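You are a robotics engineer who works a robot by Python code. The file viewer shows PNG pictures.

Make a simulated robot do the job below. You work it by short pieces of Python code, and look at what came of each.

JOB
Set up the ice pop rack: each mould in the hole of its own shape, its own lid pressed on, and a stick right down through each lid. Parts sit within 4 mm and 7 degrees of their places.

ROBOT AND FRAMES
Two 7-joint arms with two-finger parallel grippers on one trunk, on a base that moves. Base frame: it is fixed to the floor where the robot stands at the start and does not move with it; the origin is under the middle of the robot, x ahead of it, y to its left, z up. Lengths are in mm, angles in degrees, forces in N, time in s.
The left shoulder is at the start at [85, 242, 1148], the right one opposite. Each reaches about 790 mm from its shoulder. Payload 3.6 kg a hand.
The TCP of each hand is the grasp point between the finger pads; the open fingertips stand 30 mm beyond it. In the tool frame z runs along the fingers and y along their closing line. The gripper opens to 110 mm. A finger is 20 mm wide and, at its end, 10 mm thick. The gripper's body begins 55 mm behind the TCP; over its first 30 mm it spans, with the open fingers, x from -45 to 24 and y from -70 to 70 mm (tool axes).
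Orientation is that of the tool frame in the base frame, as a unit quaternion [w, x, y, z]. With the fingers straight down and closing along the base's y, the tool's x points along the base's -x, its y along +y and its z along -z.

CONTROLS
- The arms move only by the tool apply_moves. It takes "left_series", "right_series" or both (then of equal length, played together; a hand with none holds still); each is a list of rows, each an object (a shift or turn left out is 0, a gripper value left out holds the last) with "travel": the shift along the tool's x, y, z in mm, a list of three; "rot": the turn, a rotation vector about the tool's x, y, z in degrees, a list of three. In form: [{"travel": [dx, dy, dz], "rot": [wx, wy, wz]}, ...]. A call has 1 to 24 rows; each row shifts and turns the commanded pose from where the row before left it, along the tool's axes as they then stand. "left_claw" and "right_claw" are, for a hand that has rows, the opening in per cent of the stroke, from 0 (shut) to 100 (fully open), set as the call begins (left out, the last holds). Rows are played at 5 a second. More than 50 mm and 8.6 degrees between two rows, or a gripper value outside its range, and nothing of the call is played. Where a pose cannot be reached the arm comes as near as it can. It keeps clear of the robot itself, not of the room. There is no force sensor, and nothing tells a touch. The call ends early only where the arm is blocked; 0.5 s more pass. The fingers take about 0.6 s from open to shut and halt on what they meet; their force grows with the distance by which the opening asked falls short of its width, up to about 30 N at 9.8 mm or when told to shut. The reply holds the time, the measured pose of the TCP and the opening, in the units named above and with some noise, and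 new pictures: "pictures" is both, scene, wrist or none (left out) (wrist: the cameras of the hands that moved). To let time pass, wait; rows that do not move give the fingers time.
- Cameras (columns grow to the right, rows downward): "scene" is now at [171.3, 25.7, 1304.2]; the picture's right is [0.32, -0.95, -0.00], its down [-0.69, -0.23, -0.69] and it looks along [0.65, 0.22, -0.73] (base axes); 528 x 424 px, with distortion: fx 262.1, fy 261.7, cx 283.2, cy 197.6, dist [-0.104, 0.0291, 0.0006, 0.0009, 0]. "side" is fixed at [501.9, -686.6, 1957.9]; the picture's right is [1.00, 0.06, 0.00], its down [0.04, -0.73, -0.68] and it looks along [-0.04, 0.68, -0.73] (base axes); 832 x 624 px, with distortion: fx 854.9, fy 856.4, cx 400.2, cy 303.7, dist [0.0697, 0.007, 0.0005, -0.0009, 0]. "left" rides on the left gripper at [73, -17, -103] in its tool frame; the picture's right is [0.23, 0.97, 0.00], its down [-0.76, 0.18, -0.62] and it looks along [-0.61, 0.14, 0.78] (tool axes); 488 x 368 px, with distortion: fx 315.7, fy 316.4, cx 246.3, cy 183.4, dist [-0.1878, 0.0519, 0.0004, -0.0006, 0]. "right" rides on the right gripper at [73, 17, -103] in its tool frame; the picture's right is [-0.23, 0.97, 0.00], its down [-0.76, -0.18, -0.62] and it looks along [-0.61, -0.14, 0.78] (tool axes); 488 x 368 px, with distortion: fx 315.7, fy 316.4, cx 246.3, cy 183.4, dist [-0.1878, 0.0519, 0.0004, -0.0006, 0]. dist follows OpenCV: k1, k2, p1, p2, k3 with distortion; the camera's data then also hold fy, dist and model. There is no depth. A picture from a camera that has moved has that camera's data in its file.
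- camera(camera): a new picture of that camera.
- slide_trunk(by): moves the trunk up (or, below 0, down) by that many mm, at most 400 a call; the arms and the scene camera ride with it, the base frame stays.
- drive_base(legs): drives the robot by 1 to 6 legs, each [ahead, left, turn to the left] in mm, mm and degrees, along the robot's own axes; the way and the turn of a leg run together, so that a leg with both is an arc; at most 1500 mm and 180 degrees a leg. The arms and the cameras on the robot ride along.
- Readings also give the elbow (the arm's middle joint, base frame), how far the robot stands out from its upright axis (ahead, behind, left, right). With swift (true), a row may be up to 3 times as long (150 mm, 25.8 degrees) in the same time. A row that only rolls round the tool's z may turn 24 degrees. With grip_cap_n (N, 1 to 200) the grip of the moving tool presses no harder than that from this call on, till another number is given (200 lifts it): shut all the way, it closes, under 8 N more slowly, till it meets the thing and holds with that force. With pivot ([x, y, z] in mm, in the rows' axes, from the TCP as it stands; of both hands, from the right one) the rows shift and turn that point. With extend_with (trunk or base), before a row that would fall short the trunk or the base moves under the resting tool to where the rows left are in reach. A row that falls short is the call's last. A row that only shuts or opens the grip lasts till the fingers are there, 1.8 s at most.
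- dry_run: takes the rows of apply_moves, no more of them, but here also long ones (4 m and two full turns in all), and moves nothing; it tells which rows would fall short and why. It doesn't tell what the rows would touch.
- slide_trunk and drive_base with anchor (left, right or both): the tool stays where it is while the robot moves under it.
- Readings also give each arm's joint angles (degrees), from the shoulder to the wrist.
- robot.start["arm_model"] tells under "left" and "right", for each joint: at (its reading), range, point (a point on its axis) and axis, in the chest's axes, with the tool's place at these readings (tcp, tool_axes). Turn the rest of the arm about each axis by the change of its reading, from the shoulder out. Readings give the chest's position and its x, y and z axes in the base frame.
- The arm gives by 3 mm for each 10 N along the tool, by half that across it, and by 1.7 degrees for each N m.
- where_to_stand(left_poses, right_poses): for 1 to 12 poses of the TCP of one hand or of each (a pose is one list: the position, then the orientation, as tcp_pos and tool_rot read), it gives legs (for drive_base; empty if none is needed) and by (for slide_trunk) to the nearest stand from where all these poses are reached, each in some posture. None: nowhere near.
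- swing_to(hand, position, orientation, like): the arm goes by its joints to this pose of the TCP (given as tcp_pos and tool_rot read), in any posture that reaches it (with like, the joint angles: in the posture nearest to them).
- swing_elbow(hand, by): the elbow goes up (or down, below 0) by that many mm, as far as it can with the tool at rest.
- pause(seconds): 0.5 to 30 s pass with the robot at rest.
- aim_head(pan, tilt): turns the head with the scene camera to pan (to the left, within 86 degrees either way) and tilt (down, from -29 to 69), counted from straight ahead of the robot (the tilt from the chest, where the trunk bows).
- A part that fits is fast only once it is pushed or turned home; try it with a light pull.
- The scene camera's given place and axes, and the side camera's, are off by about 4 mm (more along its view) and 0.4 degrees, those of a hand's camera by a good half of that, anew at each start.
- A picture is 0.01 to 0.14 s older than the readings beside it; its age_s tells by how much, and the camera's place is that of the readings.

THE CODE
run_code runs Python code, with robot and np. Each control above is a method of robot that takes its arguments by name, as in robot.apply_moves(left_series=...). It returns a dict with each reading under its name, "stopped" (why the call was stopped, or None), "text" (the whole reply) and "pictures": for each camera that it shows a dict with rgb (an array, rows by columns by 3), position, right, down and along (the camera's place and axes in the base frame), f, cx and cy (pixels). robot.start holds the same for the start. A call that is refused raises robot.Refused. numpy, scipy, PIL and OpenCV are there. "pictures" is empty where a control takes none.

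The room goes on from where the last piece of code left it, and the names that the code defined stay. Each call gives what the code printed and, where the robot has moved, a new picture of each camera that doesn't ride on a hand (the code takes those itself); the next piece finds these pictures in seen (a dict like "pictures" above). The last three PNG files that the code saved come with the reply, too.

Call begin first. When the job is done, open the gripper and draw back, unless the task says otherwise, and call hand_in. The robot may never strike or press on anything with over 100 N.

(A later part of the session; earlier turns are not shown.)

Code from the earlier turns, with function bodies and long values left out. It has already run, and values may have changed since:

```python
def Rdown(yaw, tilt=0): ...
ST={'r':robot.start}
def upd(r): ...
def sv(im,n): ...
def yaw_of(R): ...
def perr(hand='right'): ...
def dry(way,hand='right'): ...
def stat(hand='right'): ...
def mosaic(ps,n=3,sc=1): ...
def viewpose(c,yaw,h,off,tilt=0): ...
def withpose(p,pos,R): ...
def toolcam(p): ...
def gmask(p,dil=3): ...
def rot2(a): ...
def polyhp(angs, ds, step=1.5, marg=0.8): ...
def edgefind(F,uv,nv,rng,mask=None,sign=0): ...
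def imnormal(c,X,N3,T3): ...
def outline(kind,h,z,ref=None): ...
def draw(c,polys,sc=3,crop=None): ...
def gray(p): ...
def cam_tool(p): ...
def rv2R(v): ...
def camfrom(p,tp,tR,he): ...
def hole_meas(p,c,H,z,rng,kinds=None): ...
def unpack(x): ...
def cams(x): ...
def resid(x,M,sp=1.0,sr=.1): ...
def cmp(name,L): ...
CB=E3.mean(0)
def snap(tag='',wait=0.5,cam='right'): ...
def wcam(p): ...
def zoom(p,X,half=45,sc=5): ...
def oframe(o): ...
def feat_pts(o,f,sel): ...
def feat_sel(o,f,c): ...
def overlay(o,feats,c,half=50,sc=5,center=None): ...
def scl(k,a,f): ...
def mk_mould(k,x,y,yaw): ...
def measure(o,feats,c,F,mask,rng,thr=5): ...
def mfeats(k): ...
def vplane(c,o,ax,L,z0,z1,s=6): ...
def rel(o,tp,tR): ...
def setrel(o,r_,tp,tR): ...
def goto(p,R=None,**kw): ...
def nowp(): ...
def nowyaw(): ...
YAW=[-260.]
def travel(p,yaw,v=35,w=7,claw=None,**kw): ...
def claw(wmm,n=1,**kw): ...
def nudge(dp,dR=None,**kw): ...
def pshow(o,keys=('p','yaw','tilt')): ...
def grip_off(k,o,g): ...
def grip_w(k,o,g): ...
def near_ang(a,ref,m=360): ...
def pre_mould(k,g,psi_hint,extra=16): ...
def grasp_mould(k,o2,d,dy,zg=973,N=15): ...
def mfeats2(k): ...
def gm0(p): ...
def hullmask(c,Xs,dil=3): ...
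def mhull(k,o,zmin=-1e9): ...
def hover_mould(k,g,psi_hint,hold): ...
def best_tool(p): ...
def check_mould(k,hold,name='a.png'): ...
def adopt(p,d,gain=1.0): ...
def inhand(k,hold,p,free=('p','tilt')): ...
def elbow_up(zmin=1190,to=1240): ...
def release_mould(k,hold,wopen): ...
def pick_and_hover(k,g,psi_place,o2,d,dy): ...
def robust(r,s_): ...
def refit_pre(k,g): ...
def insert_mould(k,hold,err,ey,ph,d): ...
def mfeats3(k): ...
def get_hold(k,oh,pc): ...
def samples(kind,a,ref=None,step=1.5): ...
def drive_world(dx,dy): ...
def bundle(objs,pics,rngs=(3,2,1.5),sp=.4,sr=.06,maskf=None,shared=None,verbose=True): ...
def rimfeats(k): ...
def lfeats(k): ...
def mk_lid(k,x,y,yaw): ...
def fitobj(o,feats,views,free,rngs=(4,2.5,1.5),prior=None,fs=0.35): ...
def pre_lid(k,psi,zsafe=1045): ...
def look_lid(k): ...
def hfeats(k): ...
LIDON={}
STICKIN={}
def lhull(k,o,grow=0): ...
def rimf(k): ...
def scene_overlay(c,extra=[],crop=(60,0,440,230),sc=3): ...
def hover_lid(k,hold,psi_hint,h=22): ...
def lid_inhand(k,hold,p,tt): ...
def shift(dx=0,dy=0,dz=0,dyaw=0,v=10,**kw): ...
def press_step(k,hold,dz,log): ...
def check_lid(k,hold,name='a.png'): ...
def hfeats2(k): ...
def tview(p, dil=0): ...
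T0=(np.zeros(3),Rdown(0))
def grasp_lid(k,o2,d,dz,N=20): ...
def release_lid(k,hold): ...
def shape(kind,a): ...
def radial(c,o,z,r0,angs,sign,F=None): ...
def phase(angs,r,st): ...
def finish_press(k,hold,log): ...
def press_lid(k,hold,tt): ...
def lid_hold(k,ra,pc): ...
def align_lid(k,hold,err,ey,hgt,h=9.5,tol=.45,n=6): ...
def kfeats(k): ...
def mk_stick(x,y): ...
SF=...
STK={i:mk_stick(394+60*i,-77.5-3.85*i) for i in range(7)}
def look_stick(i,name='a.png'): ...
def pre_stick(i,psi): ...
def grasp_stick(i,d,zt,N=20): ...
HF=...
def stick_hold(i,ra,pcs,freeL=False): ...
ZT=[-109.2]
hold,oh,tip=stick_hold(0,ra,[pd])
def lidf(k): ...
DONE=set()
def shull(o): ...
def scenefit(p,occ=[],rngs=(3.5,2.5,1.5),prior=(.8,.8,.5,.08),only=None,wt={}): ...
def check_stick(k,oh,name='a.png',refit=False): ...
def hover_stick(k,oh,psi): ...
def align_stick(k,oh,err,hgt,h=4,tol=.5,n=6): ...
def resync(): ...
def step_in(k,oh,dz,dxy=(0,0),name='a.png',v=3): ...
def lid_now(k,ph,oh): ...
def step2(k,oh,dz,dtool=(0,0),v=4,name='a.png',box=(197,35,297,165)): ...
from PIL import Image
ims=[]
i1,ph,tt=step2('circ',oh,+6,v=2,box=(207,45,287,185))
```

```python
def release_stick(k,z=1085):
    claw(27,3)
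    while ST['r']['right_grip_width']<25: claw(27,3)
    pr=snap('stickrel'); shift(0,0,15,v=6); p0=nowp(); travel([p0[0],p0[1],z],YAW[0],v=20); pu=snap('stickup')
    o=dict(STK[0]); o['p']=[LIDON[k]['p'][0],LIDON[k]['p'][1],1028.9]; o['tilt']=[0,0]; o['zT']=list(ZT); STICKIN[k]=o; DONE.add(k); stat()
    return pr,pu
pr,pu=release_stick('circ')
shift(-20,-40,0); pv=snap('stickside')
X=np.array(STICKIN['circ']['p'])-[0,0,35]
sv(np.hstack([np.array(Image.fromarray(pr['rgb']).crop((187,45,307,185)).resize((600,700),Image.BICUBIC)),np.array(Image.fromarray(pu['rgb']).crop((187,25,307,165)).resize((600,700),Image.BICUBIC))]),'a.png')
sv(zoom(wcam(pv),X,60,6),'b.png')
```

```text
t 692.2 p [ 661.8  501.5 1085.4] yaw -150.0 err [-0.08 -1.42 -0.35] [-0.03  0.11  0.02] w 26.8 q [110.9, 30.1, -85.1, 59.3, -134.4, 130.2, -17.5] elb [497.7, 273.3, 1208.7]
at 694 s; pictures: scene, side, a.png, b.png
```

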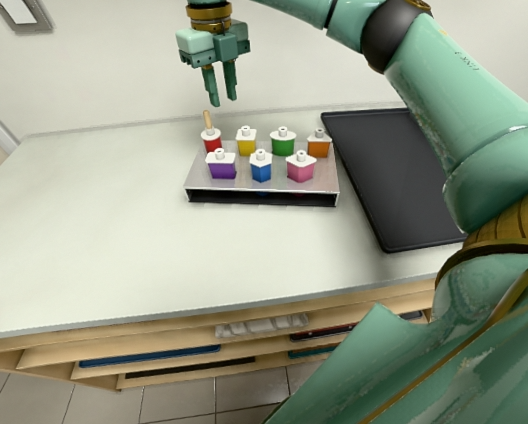

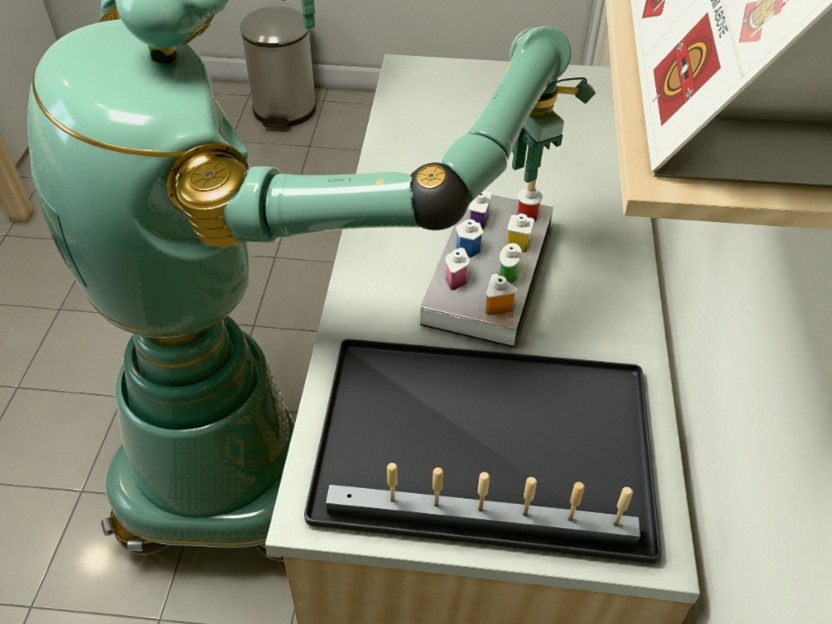

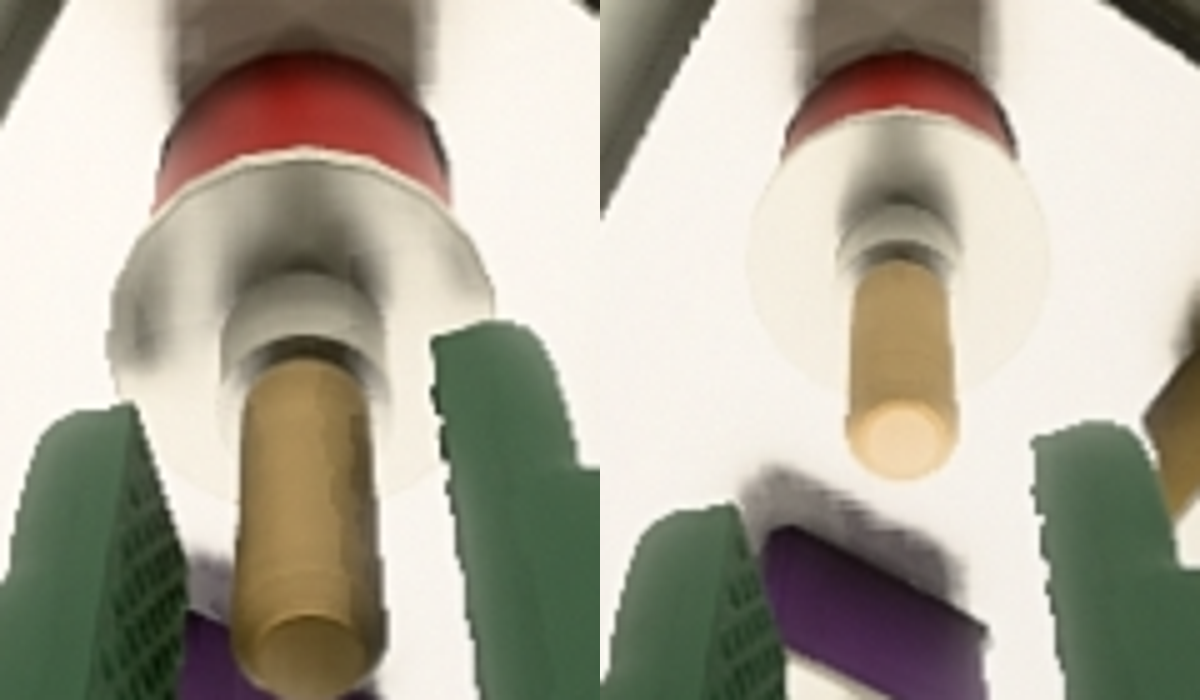

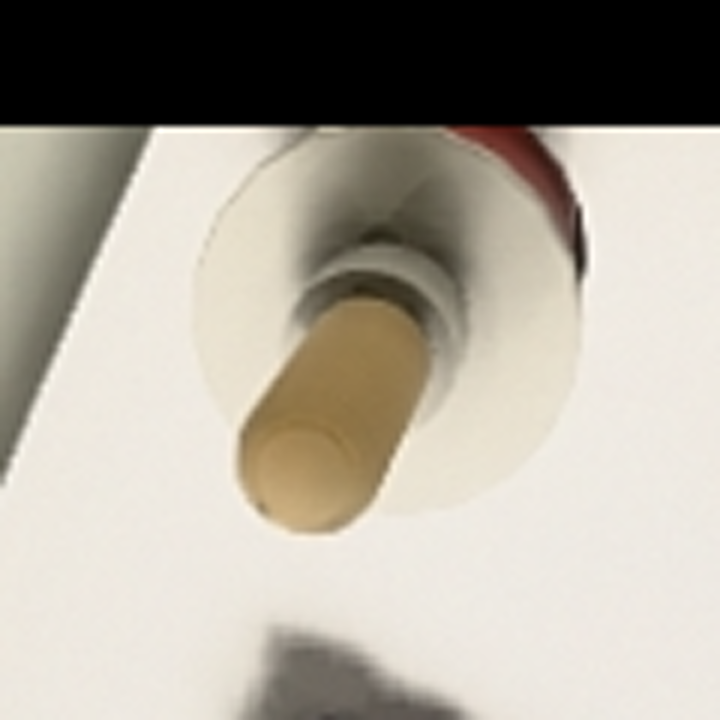

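```python
way=[([605,210,1080],-150),([560,170,1045],-145),([500,60,1045],-135),([500,60,1075],-135),([*STK[1]['p'][:2],1075],-130),([*STK[1]['p'][:2],996],-130)]
t_=dry(way); print(t_)
if t_.startswith('every'):
    for p_,y_ in way[:3]: travel(p_,y_); stat()
    ok,d,zt,o,p=pre_stick(1,-130)
```

```text
every row is in reach
t 696.2 p [ 604.2  207.2 1080.5] yaw -150.0 err [-0.73 -2.69 -0.25] [0.11 0.03 0.02] w 26.8 q [117.0, 81.1, -87.2, 98.7, -137.7, 139.3, -35.1] elb [402.5, 23.9, 1176.4]
t 697.0 p [ 559.7  168.6 1046.2] yaw -145.0 err [-0.23 -1.29  0.45] [0.18 0.18 0.02] w 26.8 q [113.8, 93.3, -87.1, 110.4, -134.4, 134.1, -37.1] elb [348.4, -17.7, 1154.2]
t 698.3 p [ 501.1   59.6 1047.5] yaw -135.0 err [ 1.17 -0.29  1.75] [-0.12 -0.3   0.03] w 26.8 q [103.7, 114.0, -74.9, 114.3, -134.9, 136.0, -65.4] elb [249.7, -58.4, 1153.0]
t 701.1 p [ 453.6  -79.5 1036.9] yaw -130.1 err [-0.35 -0.74  0.15] [-0.15  0.06 -0.1 ] w 26.8 q [96.3, 128.3, -75.1, 100.2, -130.2, 126.4, -92.2] elb [170.8, -61.2, 1169.9]
stick 1 (76, 0.165, 0.99) [-0.59  0.67  0.  ] rel [-0.78  0.39 55.7 ] ok True w 26.8
at 702 s; pictures: scene, side, a.png
```

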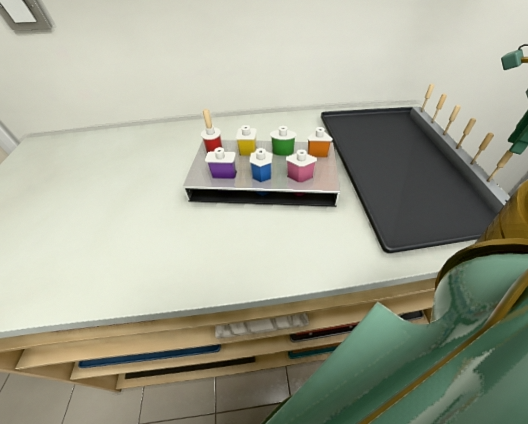

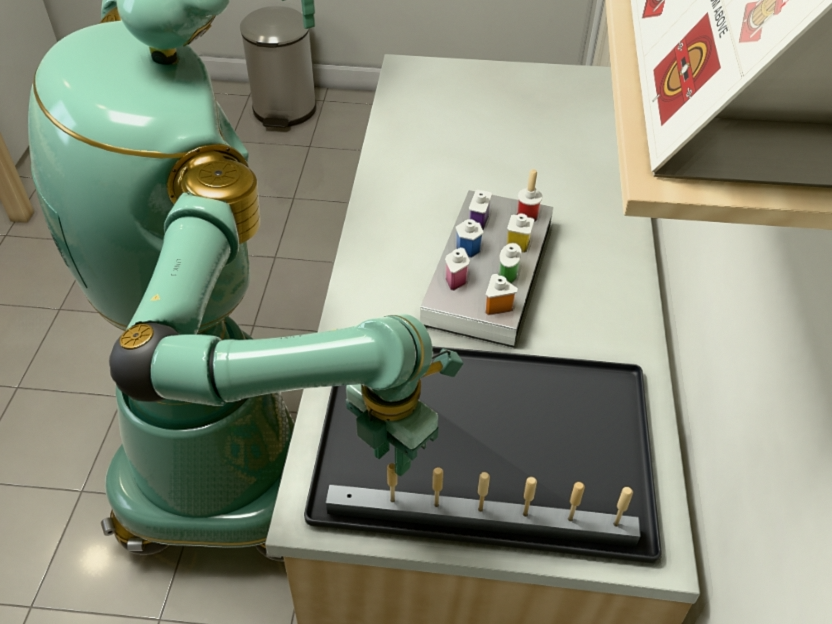

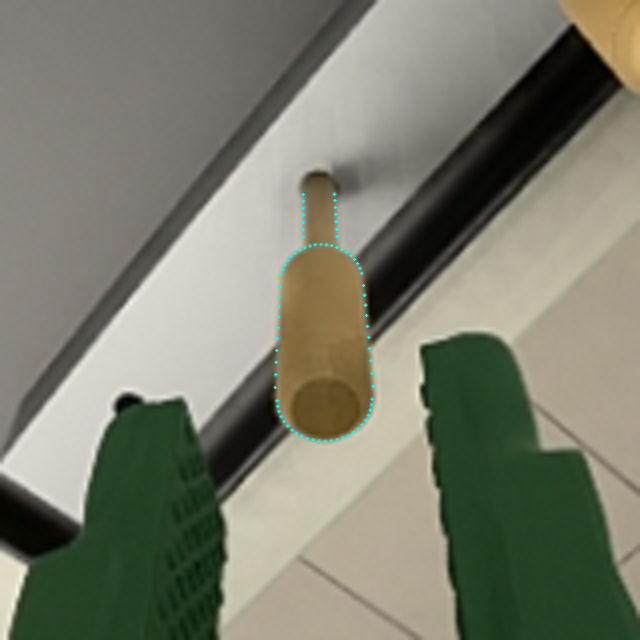

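```python
ZT[0]=-112.0
ra,pa,pb,pm,pc=grasp_stick(1,d,zt)
way=[([470,20,1112],-135),([480,50,1042],-140),([560,170,1040],-150),([600,195,1055],-150),([610,205,1128],-150),([575,486,1128],-150),([575,486,1022],-150)]
t_=dry(way); print(t_)
travel(*way[0]); pd_=snap('stickheld'); stat()
hold,oh,tip=stick_hold(1,ra,[pd_])
sv(overlay(oh,HF,tview(pd_)[0],80,4),'a.png')
```

```text
stick 1 (75, 0.37, 0.67) [-0.2  -0.65  0.  ] rel [ 0.08 -0.41 16.61] ok True w 26.8
stick 1 (66, 0.274, 0.76) [-0.64 -0.35  0.  ] rel [ 0.38 -1.19 14.65] ok True w 26.8
stick 1 (73, 0.36, 0.71) [-0.52 -0.65  0.  ] rel [ 0.07 -0.3  16.38] ok True w 26.8
t 707.5 p [452.7 -81.  997.3] yaw -130.1 err [-1.19 -1.74  0.49] [-0.15  0.06 -0.1 ] w 12.0 q [102.2, 128.8, -84.0, 101.4, -131.3, 121.0, -89.0] elb [166.6, -63.4, 1147.7]
t 711.9 p [ 453.7  -80.4 1113.1] yaw -130.1 err [-0.19 -1.14  0.35] [-0.15  0.06 -0.1 ] w 12.0 q [83.3, 127.8, -58.7, 94.3, -129.0, 135.8, -99.9] elb [179.5, -54.8, 1217.3]
every row is in reach
t 713.4 p [ 469.6   18.9 1114.2] yaw -135.0 err [-0.33 -0.99  1.45] [ 0.04 -0.11  0.03] w 11.9 q [85.9, 121.8, -54.6, 109.3, -128.3, 139.8, -76.6] elb [205.6, -58.8, 1202.8]
held (87, 0.278, 0.74) [-0.63 -0.47  1.25] tilt [0.13 0.03] zT [-112.] tip [ -0.57  -0.23 113.25]
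at 713 s; pictures: scene, side, c.png, a.png
```

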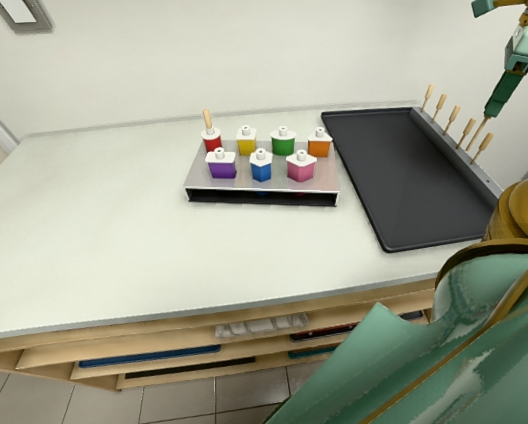

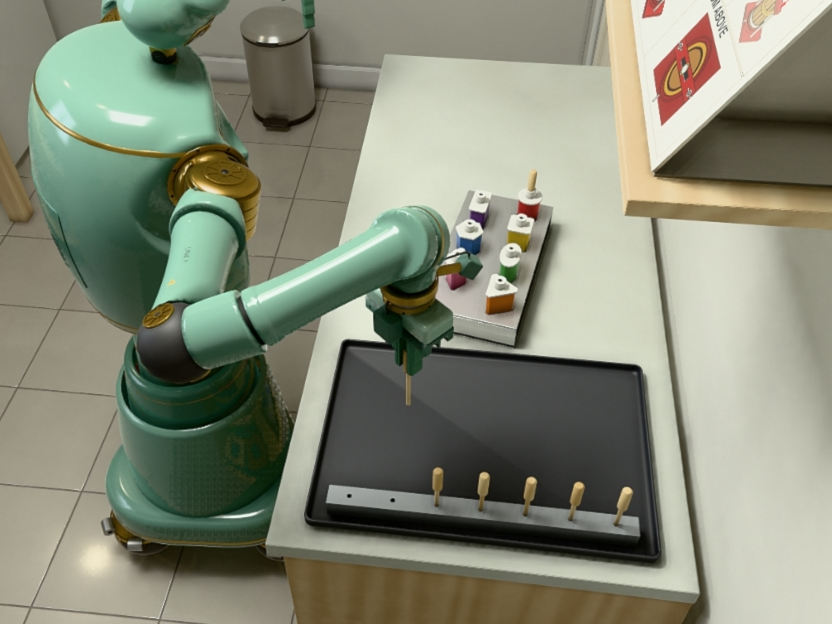

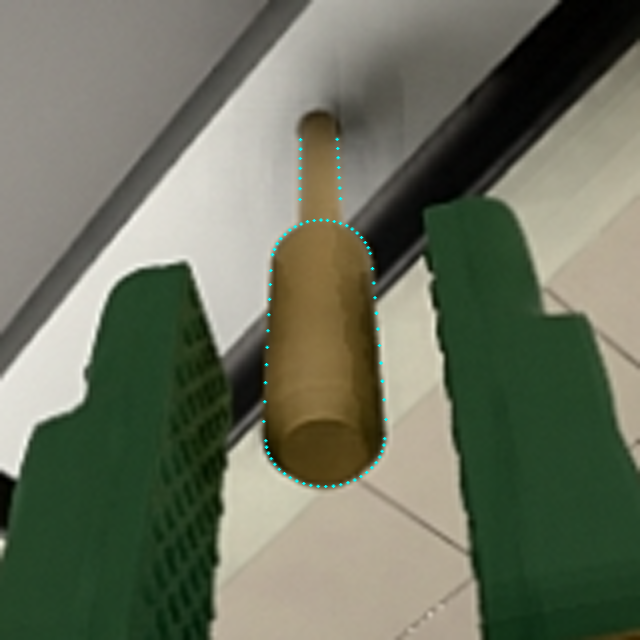

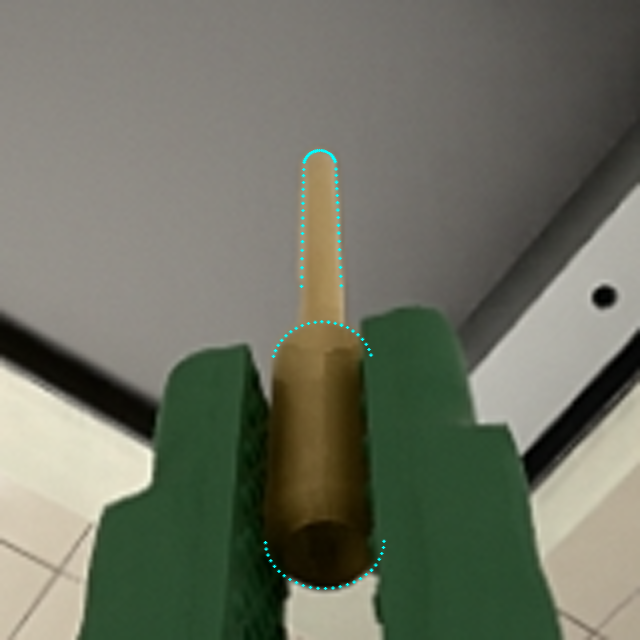

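```python
travel(*way[1]); stat()
if ST['r']['right_elbow'][2]>1175: upd(robot.swing_elbow(hand='right',by=float(1155-ST['r']['right_elbow'][2]))); stat()
t_=dry(way[2:]); print(t_); assert t_.startswith('every')
for w_ in way[2:5]: travel(*w_); stat()
assert ST['r']['right_joint angles'][0]>60
err,hgt,q,ph,tt=hover_stick('rect',oh,-150)
err,hgt,tt=align_stick('rect',oh,err,hgt)
```

```text
t 714.4 p [ 479.5   49.7 1043.6] yaw -140.1 err [-0.43 -0.19  0.85] [ 0.03  0.25 -0.12] w 12.0 q [98.6, 118.7, -73.3, 116.9, -129.3, 130.1, -58.0] elb [220.8, -61.1, 1163.8]
every row is in reach
t 715.8 p [ 560.   168.9 1041.2] yaw -150.1 err [ 0.07 -0.99  0.45] [-0.11 -0.03 -0.09] w 11.9 q [98.1, 93.6, -72.3, 110.8, -132.6, 131.8, -30.4] elb [351.4, -19.0, 1156.5]
t 716.6 p [ 600.1  193.6 1056.3] yaw -150.0 err [ 0.17 -1.29  0.55] [-0.11 -0.03  0.02] w 11.9 q [98.8, 84.3, -70.2, 101.1, -139.1, 138.0, -35.4] elb [392.0, 14.8, 1155.6]
t 717.7 p [ 608.3  204.2 1129.4] yaw -150.0 err [-1.63 -0.69  0.65] [-0.08 -0.14  0.02] w 11.9 q [117.3, 77.2, -79.4, 92.9, -155.0, 160.0, -53.4] elb [412.1, 35.0, 1185.4]
t 720.0 p [ 575.8  484.  1125.8] yaw -150.0 err [ 0.46 -1.76 -0.1 ] [-0.08 -0.14  0.02] w 11.9 q [113.2, 39.0, -80.6, 85.2, -134.1, 139.1, -5.0] elb [490.4, 222.7, 1219.7]
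  lid refit (101, 0.089, 0.97) [-0.01  0.02  0.  ]
fit [ 0.13 -0.46 -0.55  0.  ] (530, 0.133, {'sq': 39, 'tri': 102, 'dia': 106, 'rect': 101, 'oval': 87, 'hex': 95}) err [-0.67  1.22] height 22.63 tilt [-0.18 -0.09] true-now [ 0.65 -1.04  0.63]
fit [ 0.56  0.09 -1.01 -0.02] (451, 0.133, {'sq': 54, 'tri': 44, 'dia': 104, 'rect': 62, 'oval': 92, 'hex': 95}) err [-0.5  -0.14] height 4.77 tilt [-0.15 -0.07] true-now [ 1.18 -0.96  1.4 ]
fit [ 0.52 -0.07 -0.95  0.01] (441, 0.132, {'sq': 54, 'tri': 32, 'dia': 106, 'rect': 62, 'oval': 92, 'hex': 95}) err [-0.3   0.02] height 3.34 tilt [-0.26 -0.04] true-now [ 1.39 -0.8   1.27]
at 723 s; pictures: scene, side, a.png
```

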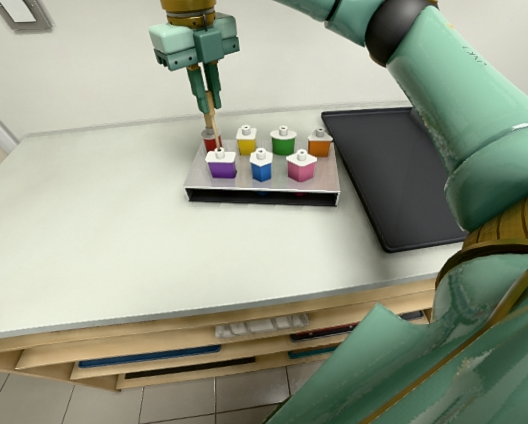

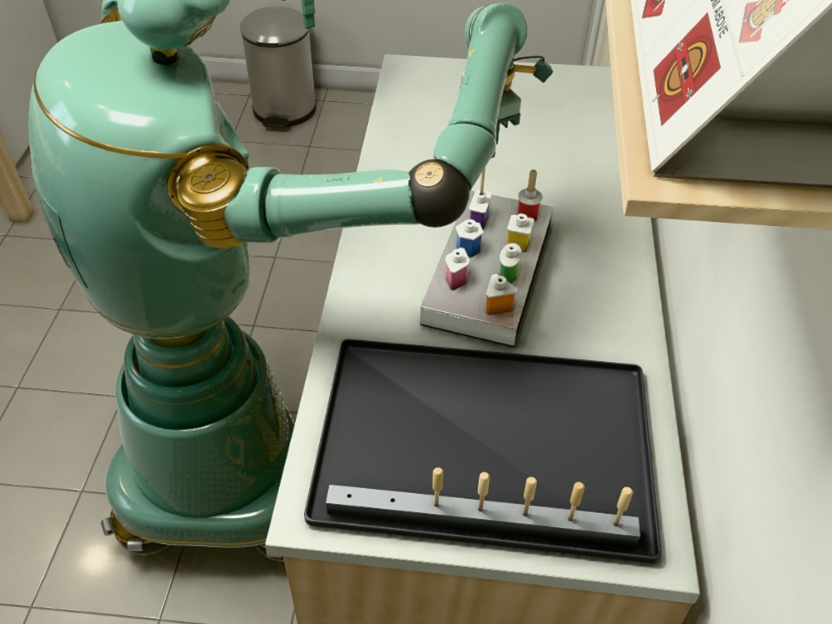

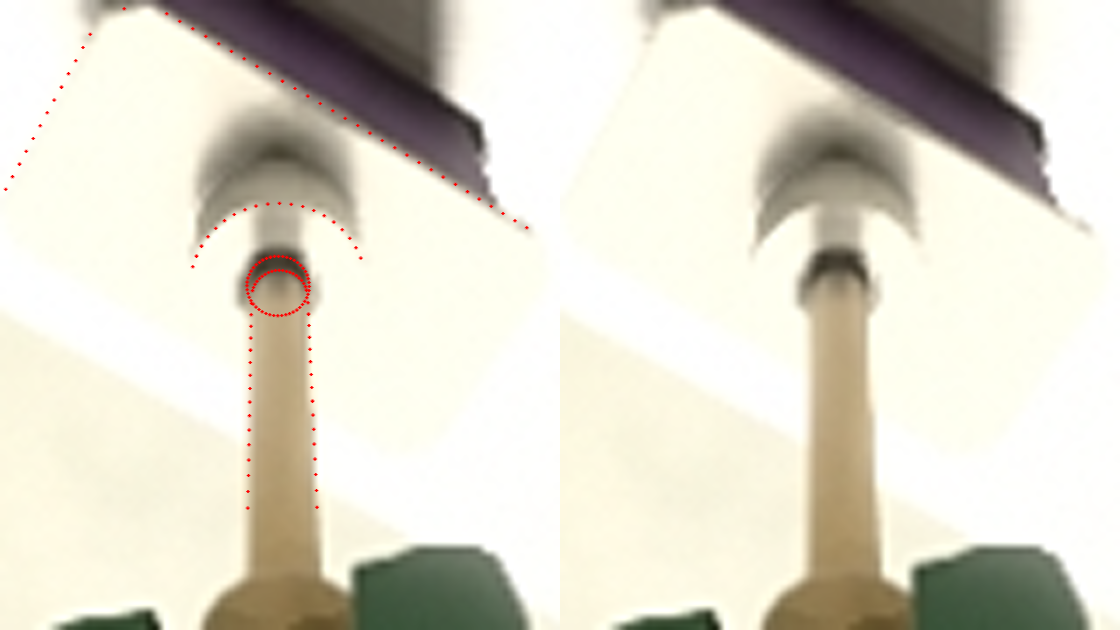

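```python
def insert_stick(k,oh,err,tt):
    CB[:3]+=tt[0]-nowp(); ims=[]; h=rel(oh,*T0)[0]; zend=1028.9+h[2]+.3
    e=Rdown(YAW[0]).T@np.r_[err*.5,0]; dt=e[:2]
    for dz in (-8,-6,-16,-20,None):
        if dz is None: dz=zend+8-nowp()[2]
        im,ph,tt=step2(k,oh,dz,dt,v=3 if dz>-10 else 5,box=(207,45,287,185)); ims.append(im)
        if (tt[0]-nowp())[2]>2.0:
            sv(np.hstack(ims[-4:]),'a.png'); print('RESISTANCE'); return False,tt
        e=tt[1].T@np.r_[np.array(LIDON[k]['p'][:2])-tt[0][:2],0]-h; dt=np.clip(e[:2]*.6,-.8,.8)
    for dz in (-7,-4,-2,-2):
        im,ph,tt=step2(k,oh,dz,v=2,box=(207,45,287,185)); ims.append(im)
        if (tt[0]-nowp())[2]>3.5: break
    f=(tt[0]-nowp())[2]; print('stop z %.2f expected %.2f force %.0f'%(tt[0][2],zend,f/.3))
    shift(0,0,max(f-1,1.3),v=2,check=False)
    sv(np.hstack([ims[0],ims[1],ims[3],ims[-1]]),'a.png'); return abs(tt[0][2]-zend)<2 and f>2.5,tt
good,tt=insert_stick('rect',oh,err,tt); print(good)
```

```text
lid (61, 0.179, 0.87) [-0.14  0.21  0.  ] in tool [-0.02 -0.25 -0.  ] tcp-hole(tool) [ 1.15 -0.33 -0.  ] z 1097.87 dz -0.61 (370, 0.133)
t 724.7 p [ 575.4  486.6 1097. ] yaw -150.0 err [ 1.23 -0.3  -0.96] [-0.11 -0.03  0.02] w 11.9 q [110.4, 39.9, -79.4, 87.8, -134.4, 136.9, -2.2] elb [497.2, 222.5, 1199.8]
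 lid (61, 0.15, 0.84) [-0.12  0.03  0.  ] in tool [-0.09 -0.09 -0.  ] tcp-hole(tool) [ 0.86  0.09 -0.  ] z 1091.88 dz -0.60 (368, 0.139)
t 726.1 p [ 575.4  484.4 1092.8] yaw -150.0 err [ 1.26 -1.92  0.84] [-0.11 -0.03  0.02] w 11.9 q [109.5, 40.2, -79.2, 88.4, -134.4, 136.2, -1.6] elb [497.1, 219.1, 1197.1]
 lid (61, 0.192, 0.84) [-0.03 -0.01  0.  ] in tool [-0.03 -0.01  0.  ] tcp-hole(tool) [ 0.8   0.38 -0.  ] z 1076.05 dz -0.44 (370, 0.138)
t 727.9 p [ 573.9  484.6 1076.6] yaw -150.0 err [-0.23 -1.45  0.64] [-0.11 -0.03  0.02] w 11.9 q [107.2, 40.8, -78.6, 89.8, -134.7, 134.4, 0.0] elb [498.5, 219.5, 1187.6]
 lid (57, 0.203, 0.72) [ 0.55 -0.23  0.  ] in tool [0.36 0.47 0.  ] tcp-hole(tool) [ 0.77  0.22 -0.  ] z 1056.23 dz -0.26 (303, 0.159)
t 729.6 p [ 573.8  485.6 1056.1] yaw -150.0 err [-0.27 -0.35  0.14] [-0.11 -0.03  0.02] w 11.9 q [104.3, 41.4, -78.1, 91.2, -135.0, 132.0, 1.9] elb [497.5, 213.3, 1172.6]
 lid (40, 0.167, 0.95) [ 0.65 -0.27  0.  ] in tool [ 0.43  0.56 -0.  ] tcp-hole(tool) [ 1.02  0.57 -0.  ] z 1038.21 dz -0.24 (236, 0.203)
t 731.2 p [ 574.1  484.2 1038.9] yaw -150.0 err [ 0.03 -1.58  0.97] [-0.11 -0.03  0.02] w 11.9 q [101.8, 41.8, -77.7, 92.1, -135.3, 129.9, 3.4] elb [500.2, 210.1, 1162.4]
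 lid (49, 0.108, 0.86) [ 0.76 -0.1   0.  ] in tool [0.6  0.47 0.  ] tcp-hole(tool) [0.99 0.67 0.  ] z 1030.84 dz -0.61 (198, 0.205)
t 733.1 p [ 575.6  484.4 1031.1] yaw -150.0 err [ 1.53 -1.38  0.17] [-0.08 -0.14  0.02] w 11.9 q [100.7, 42.0, -77.6, 92.5, -135.5, 128.9, 4.1] elb [501.3, 210.9, 1159.0]
 lid (45, 0.094, 0.91) [ 0.28 -0.33  0.  ] in tool [0.08 0.43 0.  ] tcp-hole(tool) [0.66 0.45 0.  ] z 1029.44 dz 1.99 (186, 0.185)
t 734.3 p [ 574.8  484.3 1029.5] yaw -150.0 err [ 0.73 -1.48  2.57] [-0.08 -0.14  0.02] w 11.9 q [100.5, 42.1, -77.4, 92.7, -135.6, 128.6, 4.3] elb [500.1, 211.8, 1154.7]
 lid (45, 0.073, 0.91) [ 0.42 -0.27  0.  ] in tool [0.23 0.44 0.  ] tcp-hole(tool) [0.79 0.53 0.  ] z 1029.47 dz 4.02 (188, 0.176)
t 735.2 p [ 574.9  484.2 1029.5] yaw -150.0 err [ 0.83 -1.58  4.57] [ 0.03 -0.11  0.02] w 11.9 q [100.4, 42.1, -77.4, 92.6, -135.5, 128.6, 4.3] elb [500.1, 211.8, 1154.7]
stop z 1029.47 expected 1030.45 force 13
True
at 736 s; pictures: scene, side, a.png
```

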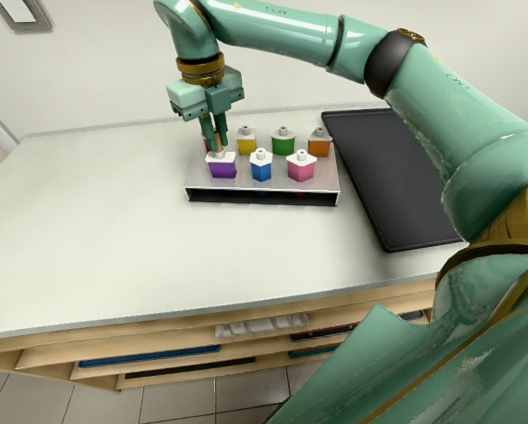

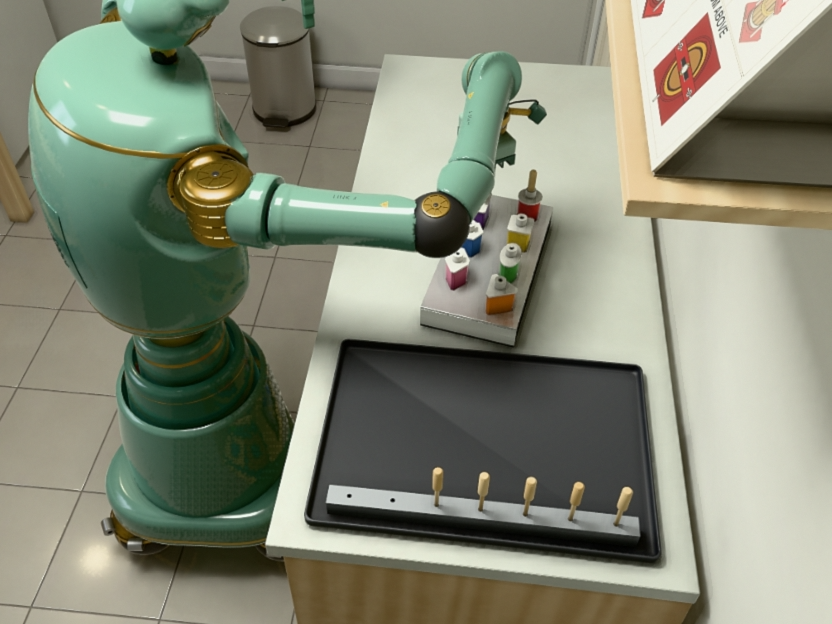

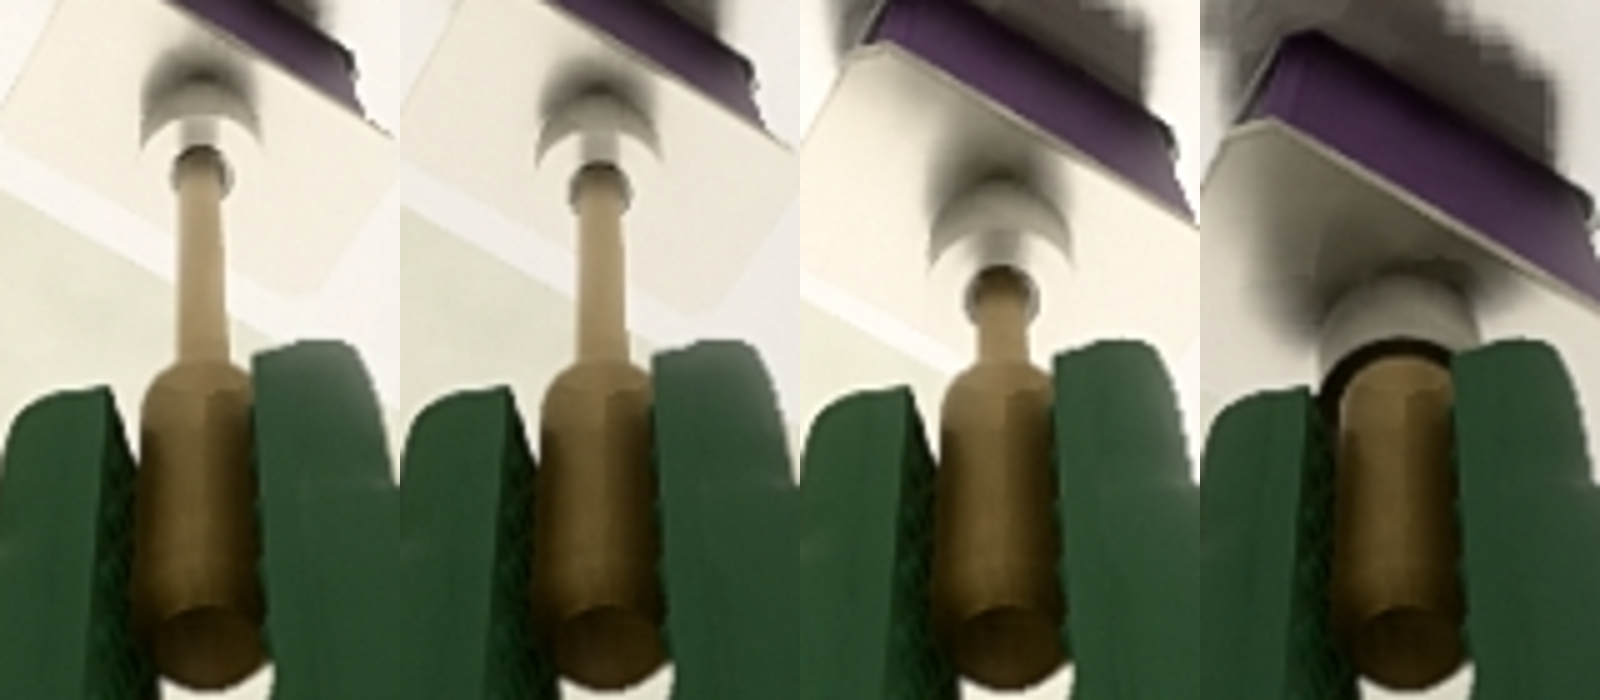

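```python
pr,pu=release_stick('rect')
sv(np.hstack([np.array(Image.fromarray(pr['rgb']).crop((187,45,307,185)).resize((480,560),Image.BICUBIC)),np.array(Image.fromarray(pu['rgb']).crop((187,25,307,165)).resize((480,560),Image.BICUBIC))]),'b.png')
def go_holder(i,psi=-130):
    way=[([605,210,1080],-150),([560,170,1045],-145),([510,60,1045],-135),([510,60,1075],-135),([*STK[i]['p'][:2],1075],psi),([*STK[i]['p'][:2],996],psi)]
    t_=dry(way); print(t_); assert t_.startswith('every')
    for p_,y_ in way[:3]: travel(p_,y_); stat()
    return pre_stick(i,psi)
ok,d,zt,o,p=go_holder(2)
```

```text
t 739.7 p [ 574.8  485.  1085.1] yaw -150.0 err [ 0.73 -0.78  0.62] [-0.11 -0.03  0.02] w 26.8 q [109.0, 40.7, -79.8, 89.0, -133.5, 134.6, -0.4] elb [495.9, 218.5, 1194.9]
every row is in reach
t 741.8 p [ 603.6  209.2 1081.9] yaw -150.1 err [ 0.06 -1.48  2.42] [ 0.05  0.25 -0.09] w 26.8 q [119.5, 81.0, -88.5, 98.8, -138.6, 141.3, -36.2] elb [405.3, 25.5, 1169.8]
t 742.5 p [ 557.9  170.  1045.2] yaw -145.1 err [-0.64 -0.68  0.72] [-0.15 -0.29 -0.09] w 26.8 q [116.6, 93.7, -88.2, 111.4, -135.6, 135.9, -37.6] elb [353.4, -14.5, 1149.3]
t 743.8 p [ 509.7   58.7 1044.4] yaw -134.9 err [ 1.16 -1.98 -0.08] [0.   0.   0.13] w 26.8 q [103.6, 112.4, -75.4, 112.2, -135.2, 135.7, -65.6] elb [257.1, -55.1, 1152.5]
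t 746.9 p [ 511.8  -82.4 1036.6] yaw -130.4 err [-0.3  -0.9   1.12] [-0.35  0.21 -0.35] w 26.8 q [93.6, 117.7, -73.2, 88.5, -131.9, 126.2, -93.0] elb [230.3, -58.8, 1168.0]
stick 2 (77, 0.302, 0.96) [ 0.65 -0.44  0.  ] rel [ 0.1   1.64 53.49] ok True w 26.8
at 747 s; pictures: scene, side, b.png, a.png
```

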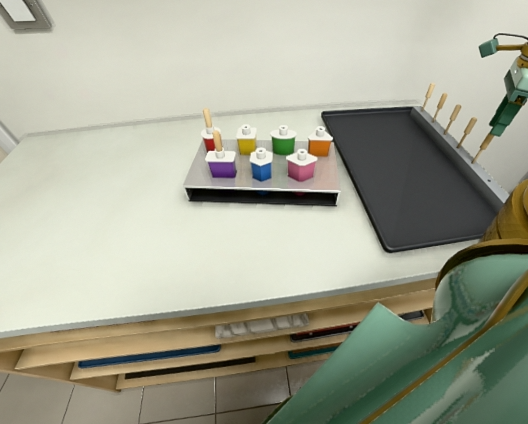

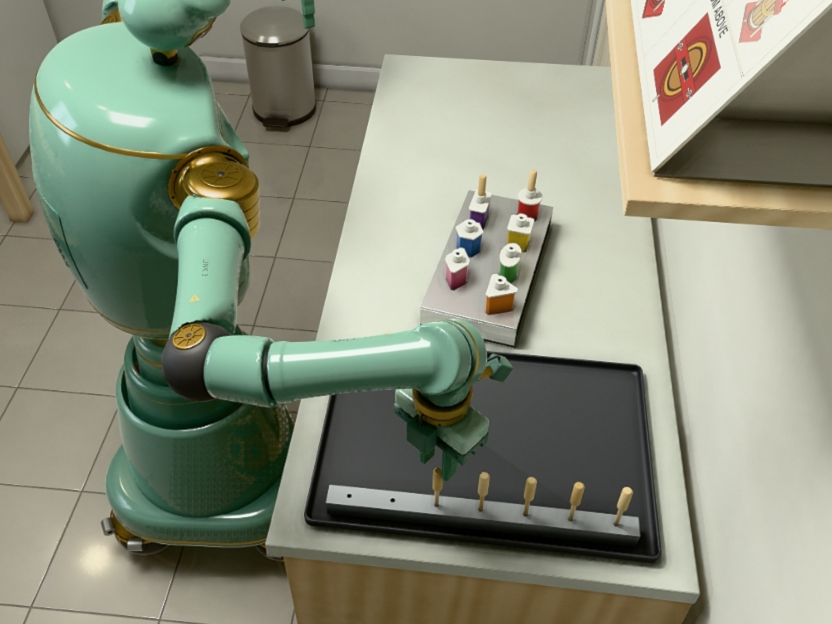

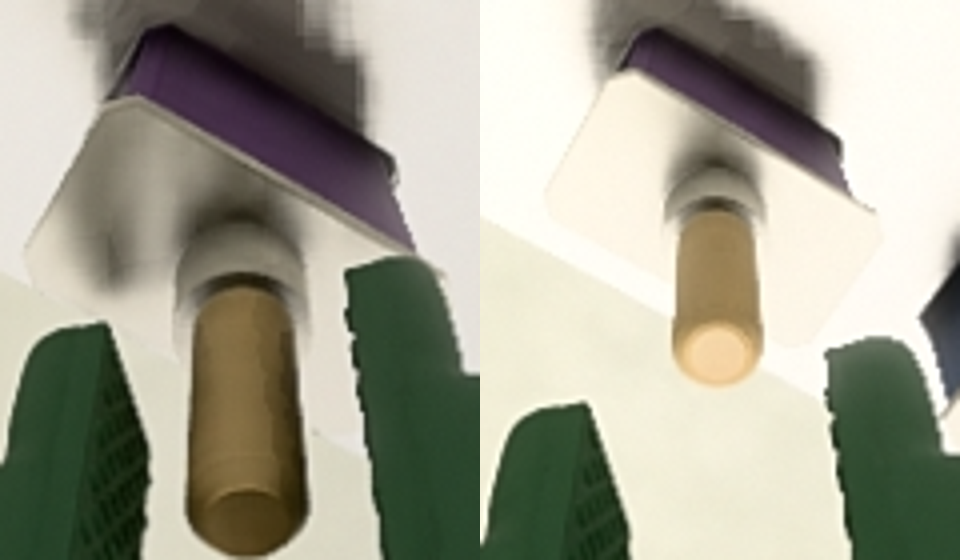

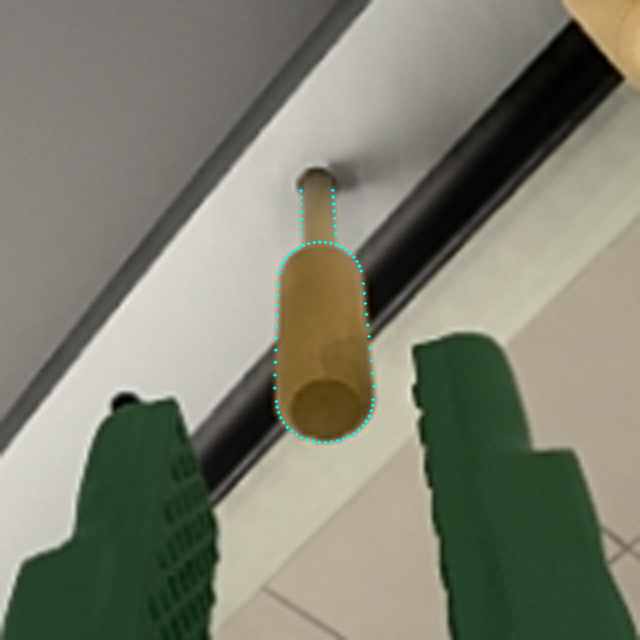

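```python
def fetch_B(i,k,d,zt):
    global oh,hold,tip
    ra,pa,pb,pm,pc=grasp_stick(i,d,zt); x=min(STK[i]['p'][0],540); L=LIDON[k]['p']
    way=[([x,20,1112],-135),([x,50,1042],-140),([560,170,1040],-150),([600,195,1055],-150),([610,205,1128],-150),([L[0],L[1],1128],-150),([L[0],L[1],1022],-150)]
    travel(*way[0]); pd_=snap('stickheld'); stat()
    hold,oh,tip=stick_hold(i,ra,[pd_]); sv(overlay(oh,HF,tview(pd_)[0],80,3),'b.png')
    assert oh['q'][0]>50 and np.abs(tip[:2]).max()<3 and 108<tip[2]<116
    travel(*way[1]); stat()
    if ST['r']['right_elbow'][2]>1175: upd(robot.swing_elbow(hand='right',by=float(1155-ST['r']['right_elbow'][2]))); stat()
    t_=dry(way[2:]); print(t_); assert t_.startswith('every')
    for w_ in way[2:5]: travel(*w_); stat()
    assert ST['r']['right_joint angles'][0]>60
    err,hgt,q,ph,tt=hover_stick(k,oh,-150)
    return align_stick(k,oh,err,hgt)
err,hgt,tt=fetch_B(2,'sq',d,zt)
```

```text
stick 2 (71, 0.273, 0.66) [-0.11 -0.48  0.  ] rel [-1.22 -1.36 17.81] ok True w 26.8
stick 2 (73, 0.295, 0.67) [-0.11 -0.55  0.  ] rel [ 0.01 -0.41 15.8 ] ok True w 26.8
t 752.3 p [513.3 -84.6 998.7] yaw -129.9 err [ 0.73 -1.55  2.46] [0.16 0.2  0.05] w 12.0 q [97.5, 118.0, -81.6, 88.8, -128.5, 118.4, -89.4] elb [226.6, -60.8, 1159.5]
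t 756.6 p [ 512.9  -83.6 1112.8] yaw -129.9 err [ 0.33 -0.55  1.32] [0.16 0.2  0.05] w 12.0 q [77.5, 117.0, -52.9, 81.7, -134.1, 137.8, -103.3] elb [241.7, -50.6, 1213.3]
t 758.1 p [ 512.2   20.3 1113.2] yaw -135.1 err [ 0.1  -0.38  1.72] [ 0.    0.   -0.08] w 12.0 q [79.8, 114.9, -50.2, 100.9, -130.4, 139.3, -77.4] elb [251.2, -51.5, 1204.8]
held (89, 0.22, 0.79) [ 0.02 -0.42  0.94] tilt [0.16 0.07] zT [-112.] tip [  0.17  -0.1  112.94]
t 759.2 p [ 512.7   50.3 1043. ] yaw -140.0 err [ 0.6  -0.38  1.52] [-0.19  0.18 -0.01] w 12.0 q [93.7, 113.7, -70.4, 110.6, -128.1, 127.3, -57.4] elb [249.0, -55.8, 1172.2]
every row is in reach
t 760.4 p [ 559.3  169.8 1041.4] yaw -150.2 err [ 0.76 -0.88  1.92] [-0.25  0.05 -0.2 ] w 12.0 q [95.0, 93.7, -69.4, 111.0, -132.3, 131.5, -30.0] elb [349.6, -15.7, 1157.3]
t 761.2 p [ 597.8  193.3 1056.8] yaw -150.2 err [-0.74 -2.38  2.32] [-0.22 -0.06 -0.2 ] w 12.0 q [95.9, 84.3, -67.1, 101.6, -140.0, 138.8, -35.6] elb [391.5, 13.7, 1156.1]
t 762.4 p [ 610.   203.7 1128.3] yaw -150.1 err [ 1.46 -1.98  0.82] [-0.11 -0.03 -0.09] w 11.9 q [113.4, 77.1, -75.5, 93.1, -157.1, 161.4, -54.6] elb [415.2, 37.2, 1185.1]
t 764.4 p [ 644.   426.5 1124.9] yaw -150.2 err [ 2.69 -1.88  0.58] [-0.11 -0.03 -0.2 ] w 12.0 q [117.0, 43.4, -86.0, 73.9, -135.4, 138.7, -21.1] elb [489.2, 197.5, 1218.6]
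  lid refit (97, 0.136, 0.94) [-0.02  0.02  0.  ]
fit [ 0.08 -0.29 -0.55 -0.06] (330, 0.161, {'sq': 97, 'tri': 100, 'dia': 13, 'circ': 7, 'rect': 24, 'oval': 89}) err [-0.87  0.25] height 21.09 tilt [-0.3  -0.15] true-now [ 0.84  0.14 -0.91]
fit [ 0.38  1.03 -0.53 -0.03] (296, 0.142, {'sq': 59, 'tri': 102, 'dia': 15, 'circ': 7, 'rect': 21, 'oval': 92}) err [ 0.04 -0.51] height 4.29 tilt [-0.31 -0.05] true-now [ 0.99  0.68 -0.62]
fit [ 0.29  1.15 -1.11 -0.04] (294, 0.144, {'sq': 59, 'tri': 100, 'dia': 17, 'circ': 7, 'rect': 20, 'oval': 91}) err [-0.51 -0.93] height 4.72 tilt [-0.31 -0.06] true-now [ 1.51  1.46 -1.49]
fit [ 0.39  0.03 -0.16 -0.03] (289, 0.118, {'sq': 56, 'tri': 102, 'dia': 18, 'circ': 7, 'rect': 19, 'oval': 87}) err [-0.06  0.63] height 4.14 tilt [-0.32 -0.11] true-now [ 1.31  0.56 -0.77]
fit [ 1.04  1.09  0.1  -0.02] (294, 0.141, {'sq': 59, 'tri': 101, 'dia': 15, 'circ': 7, 'rect': 21, 'oval': 91}) err [ 0.01 -0.71] height 5.60 tilt [-0.25 -0.1 ] true-now [ 1.3   1.33 -0.61]
fit [ 0.72  0.02 -0.17 -0.02] (294, 0.144, {'sq': 59, 'tri': 102, 'dia': 17, 'circ': 7, 'rect': 20, 'oval': 89}) err [-0.34 -0.02] height 3.98 tilt [-0.24 -0.12] true-now [ 1.6   1.12 -0.63]
at 771 s; pictures: scene, side, c.png, b.png, a.png
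```

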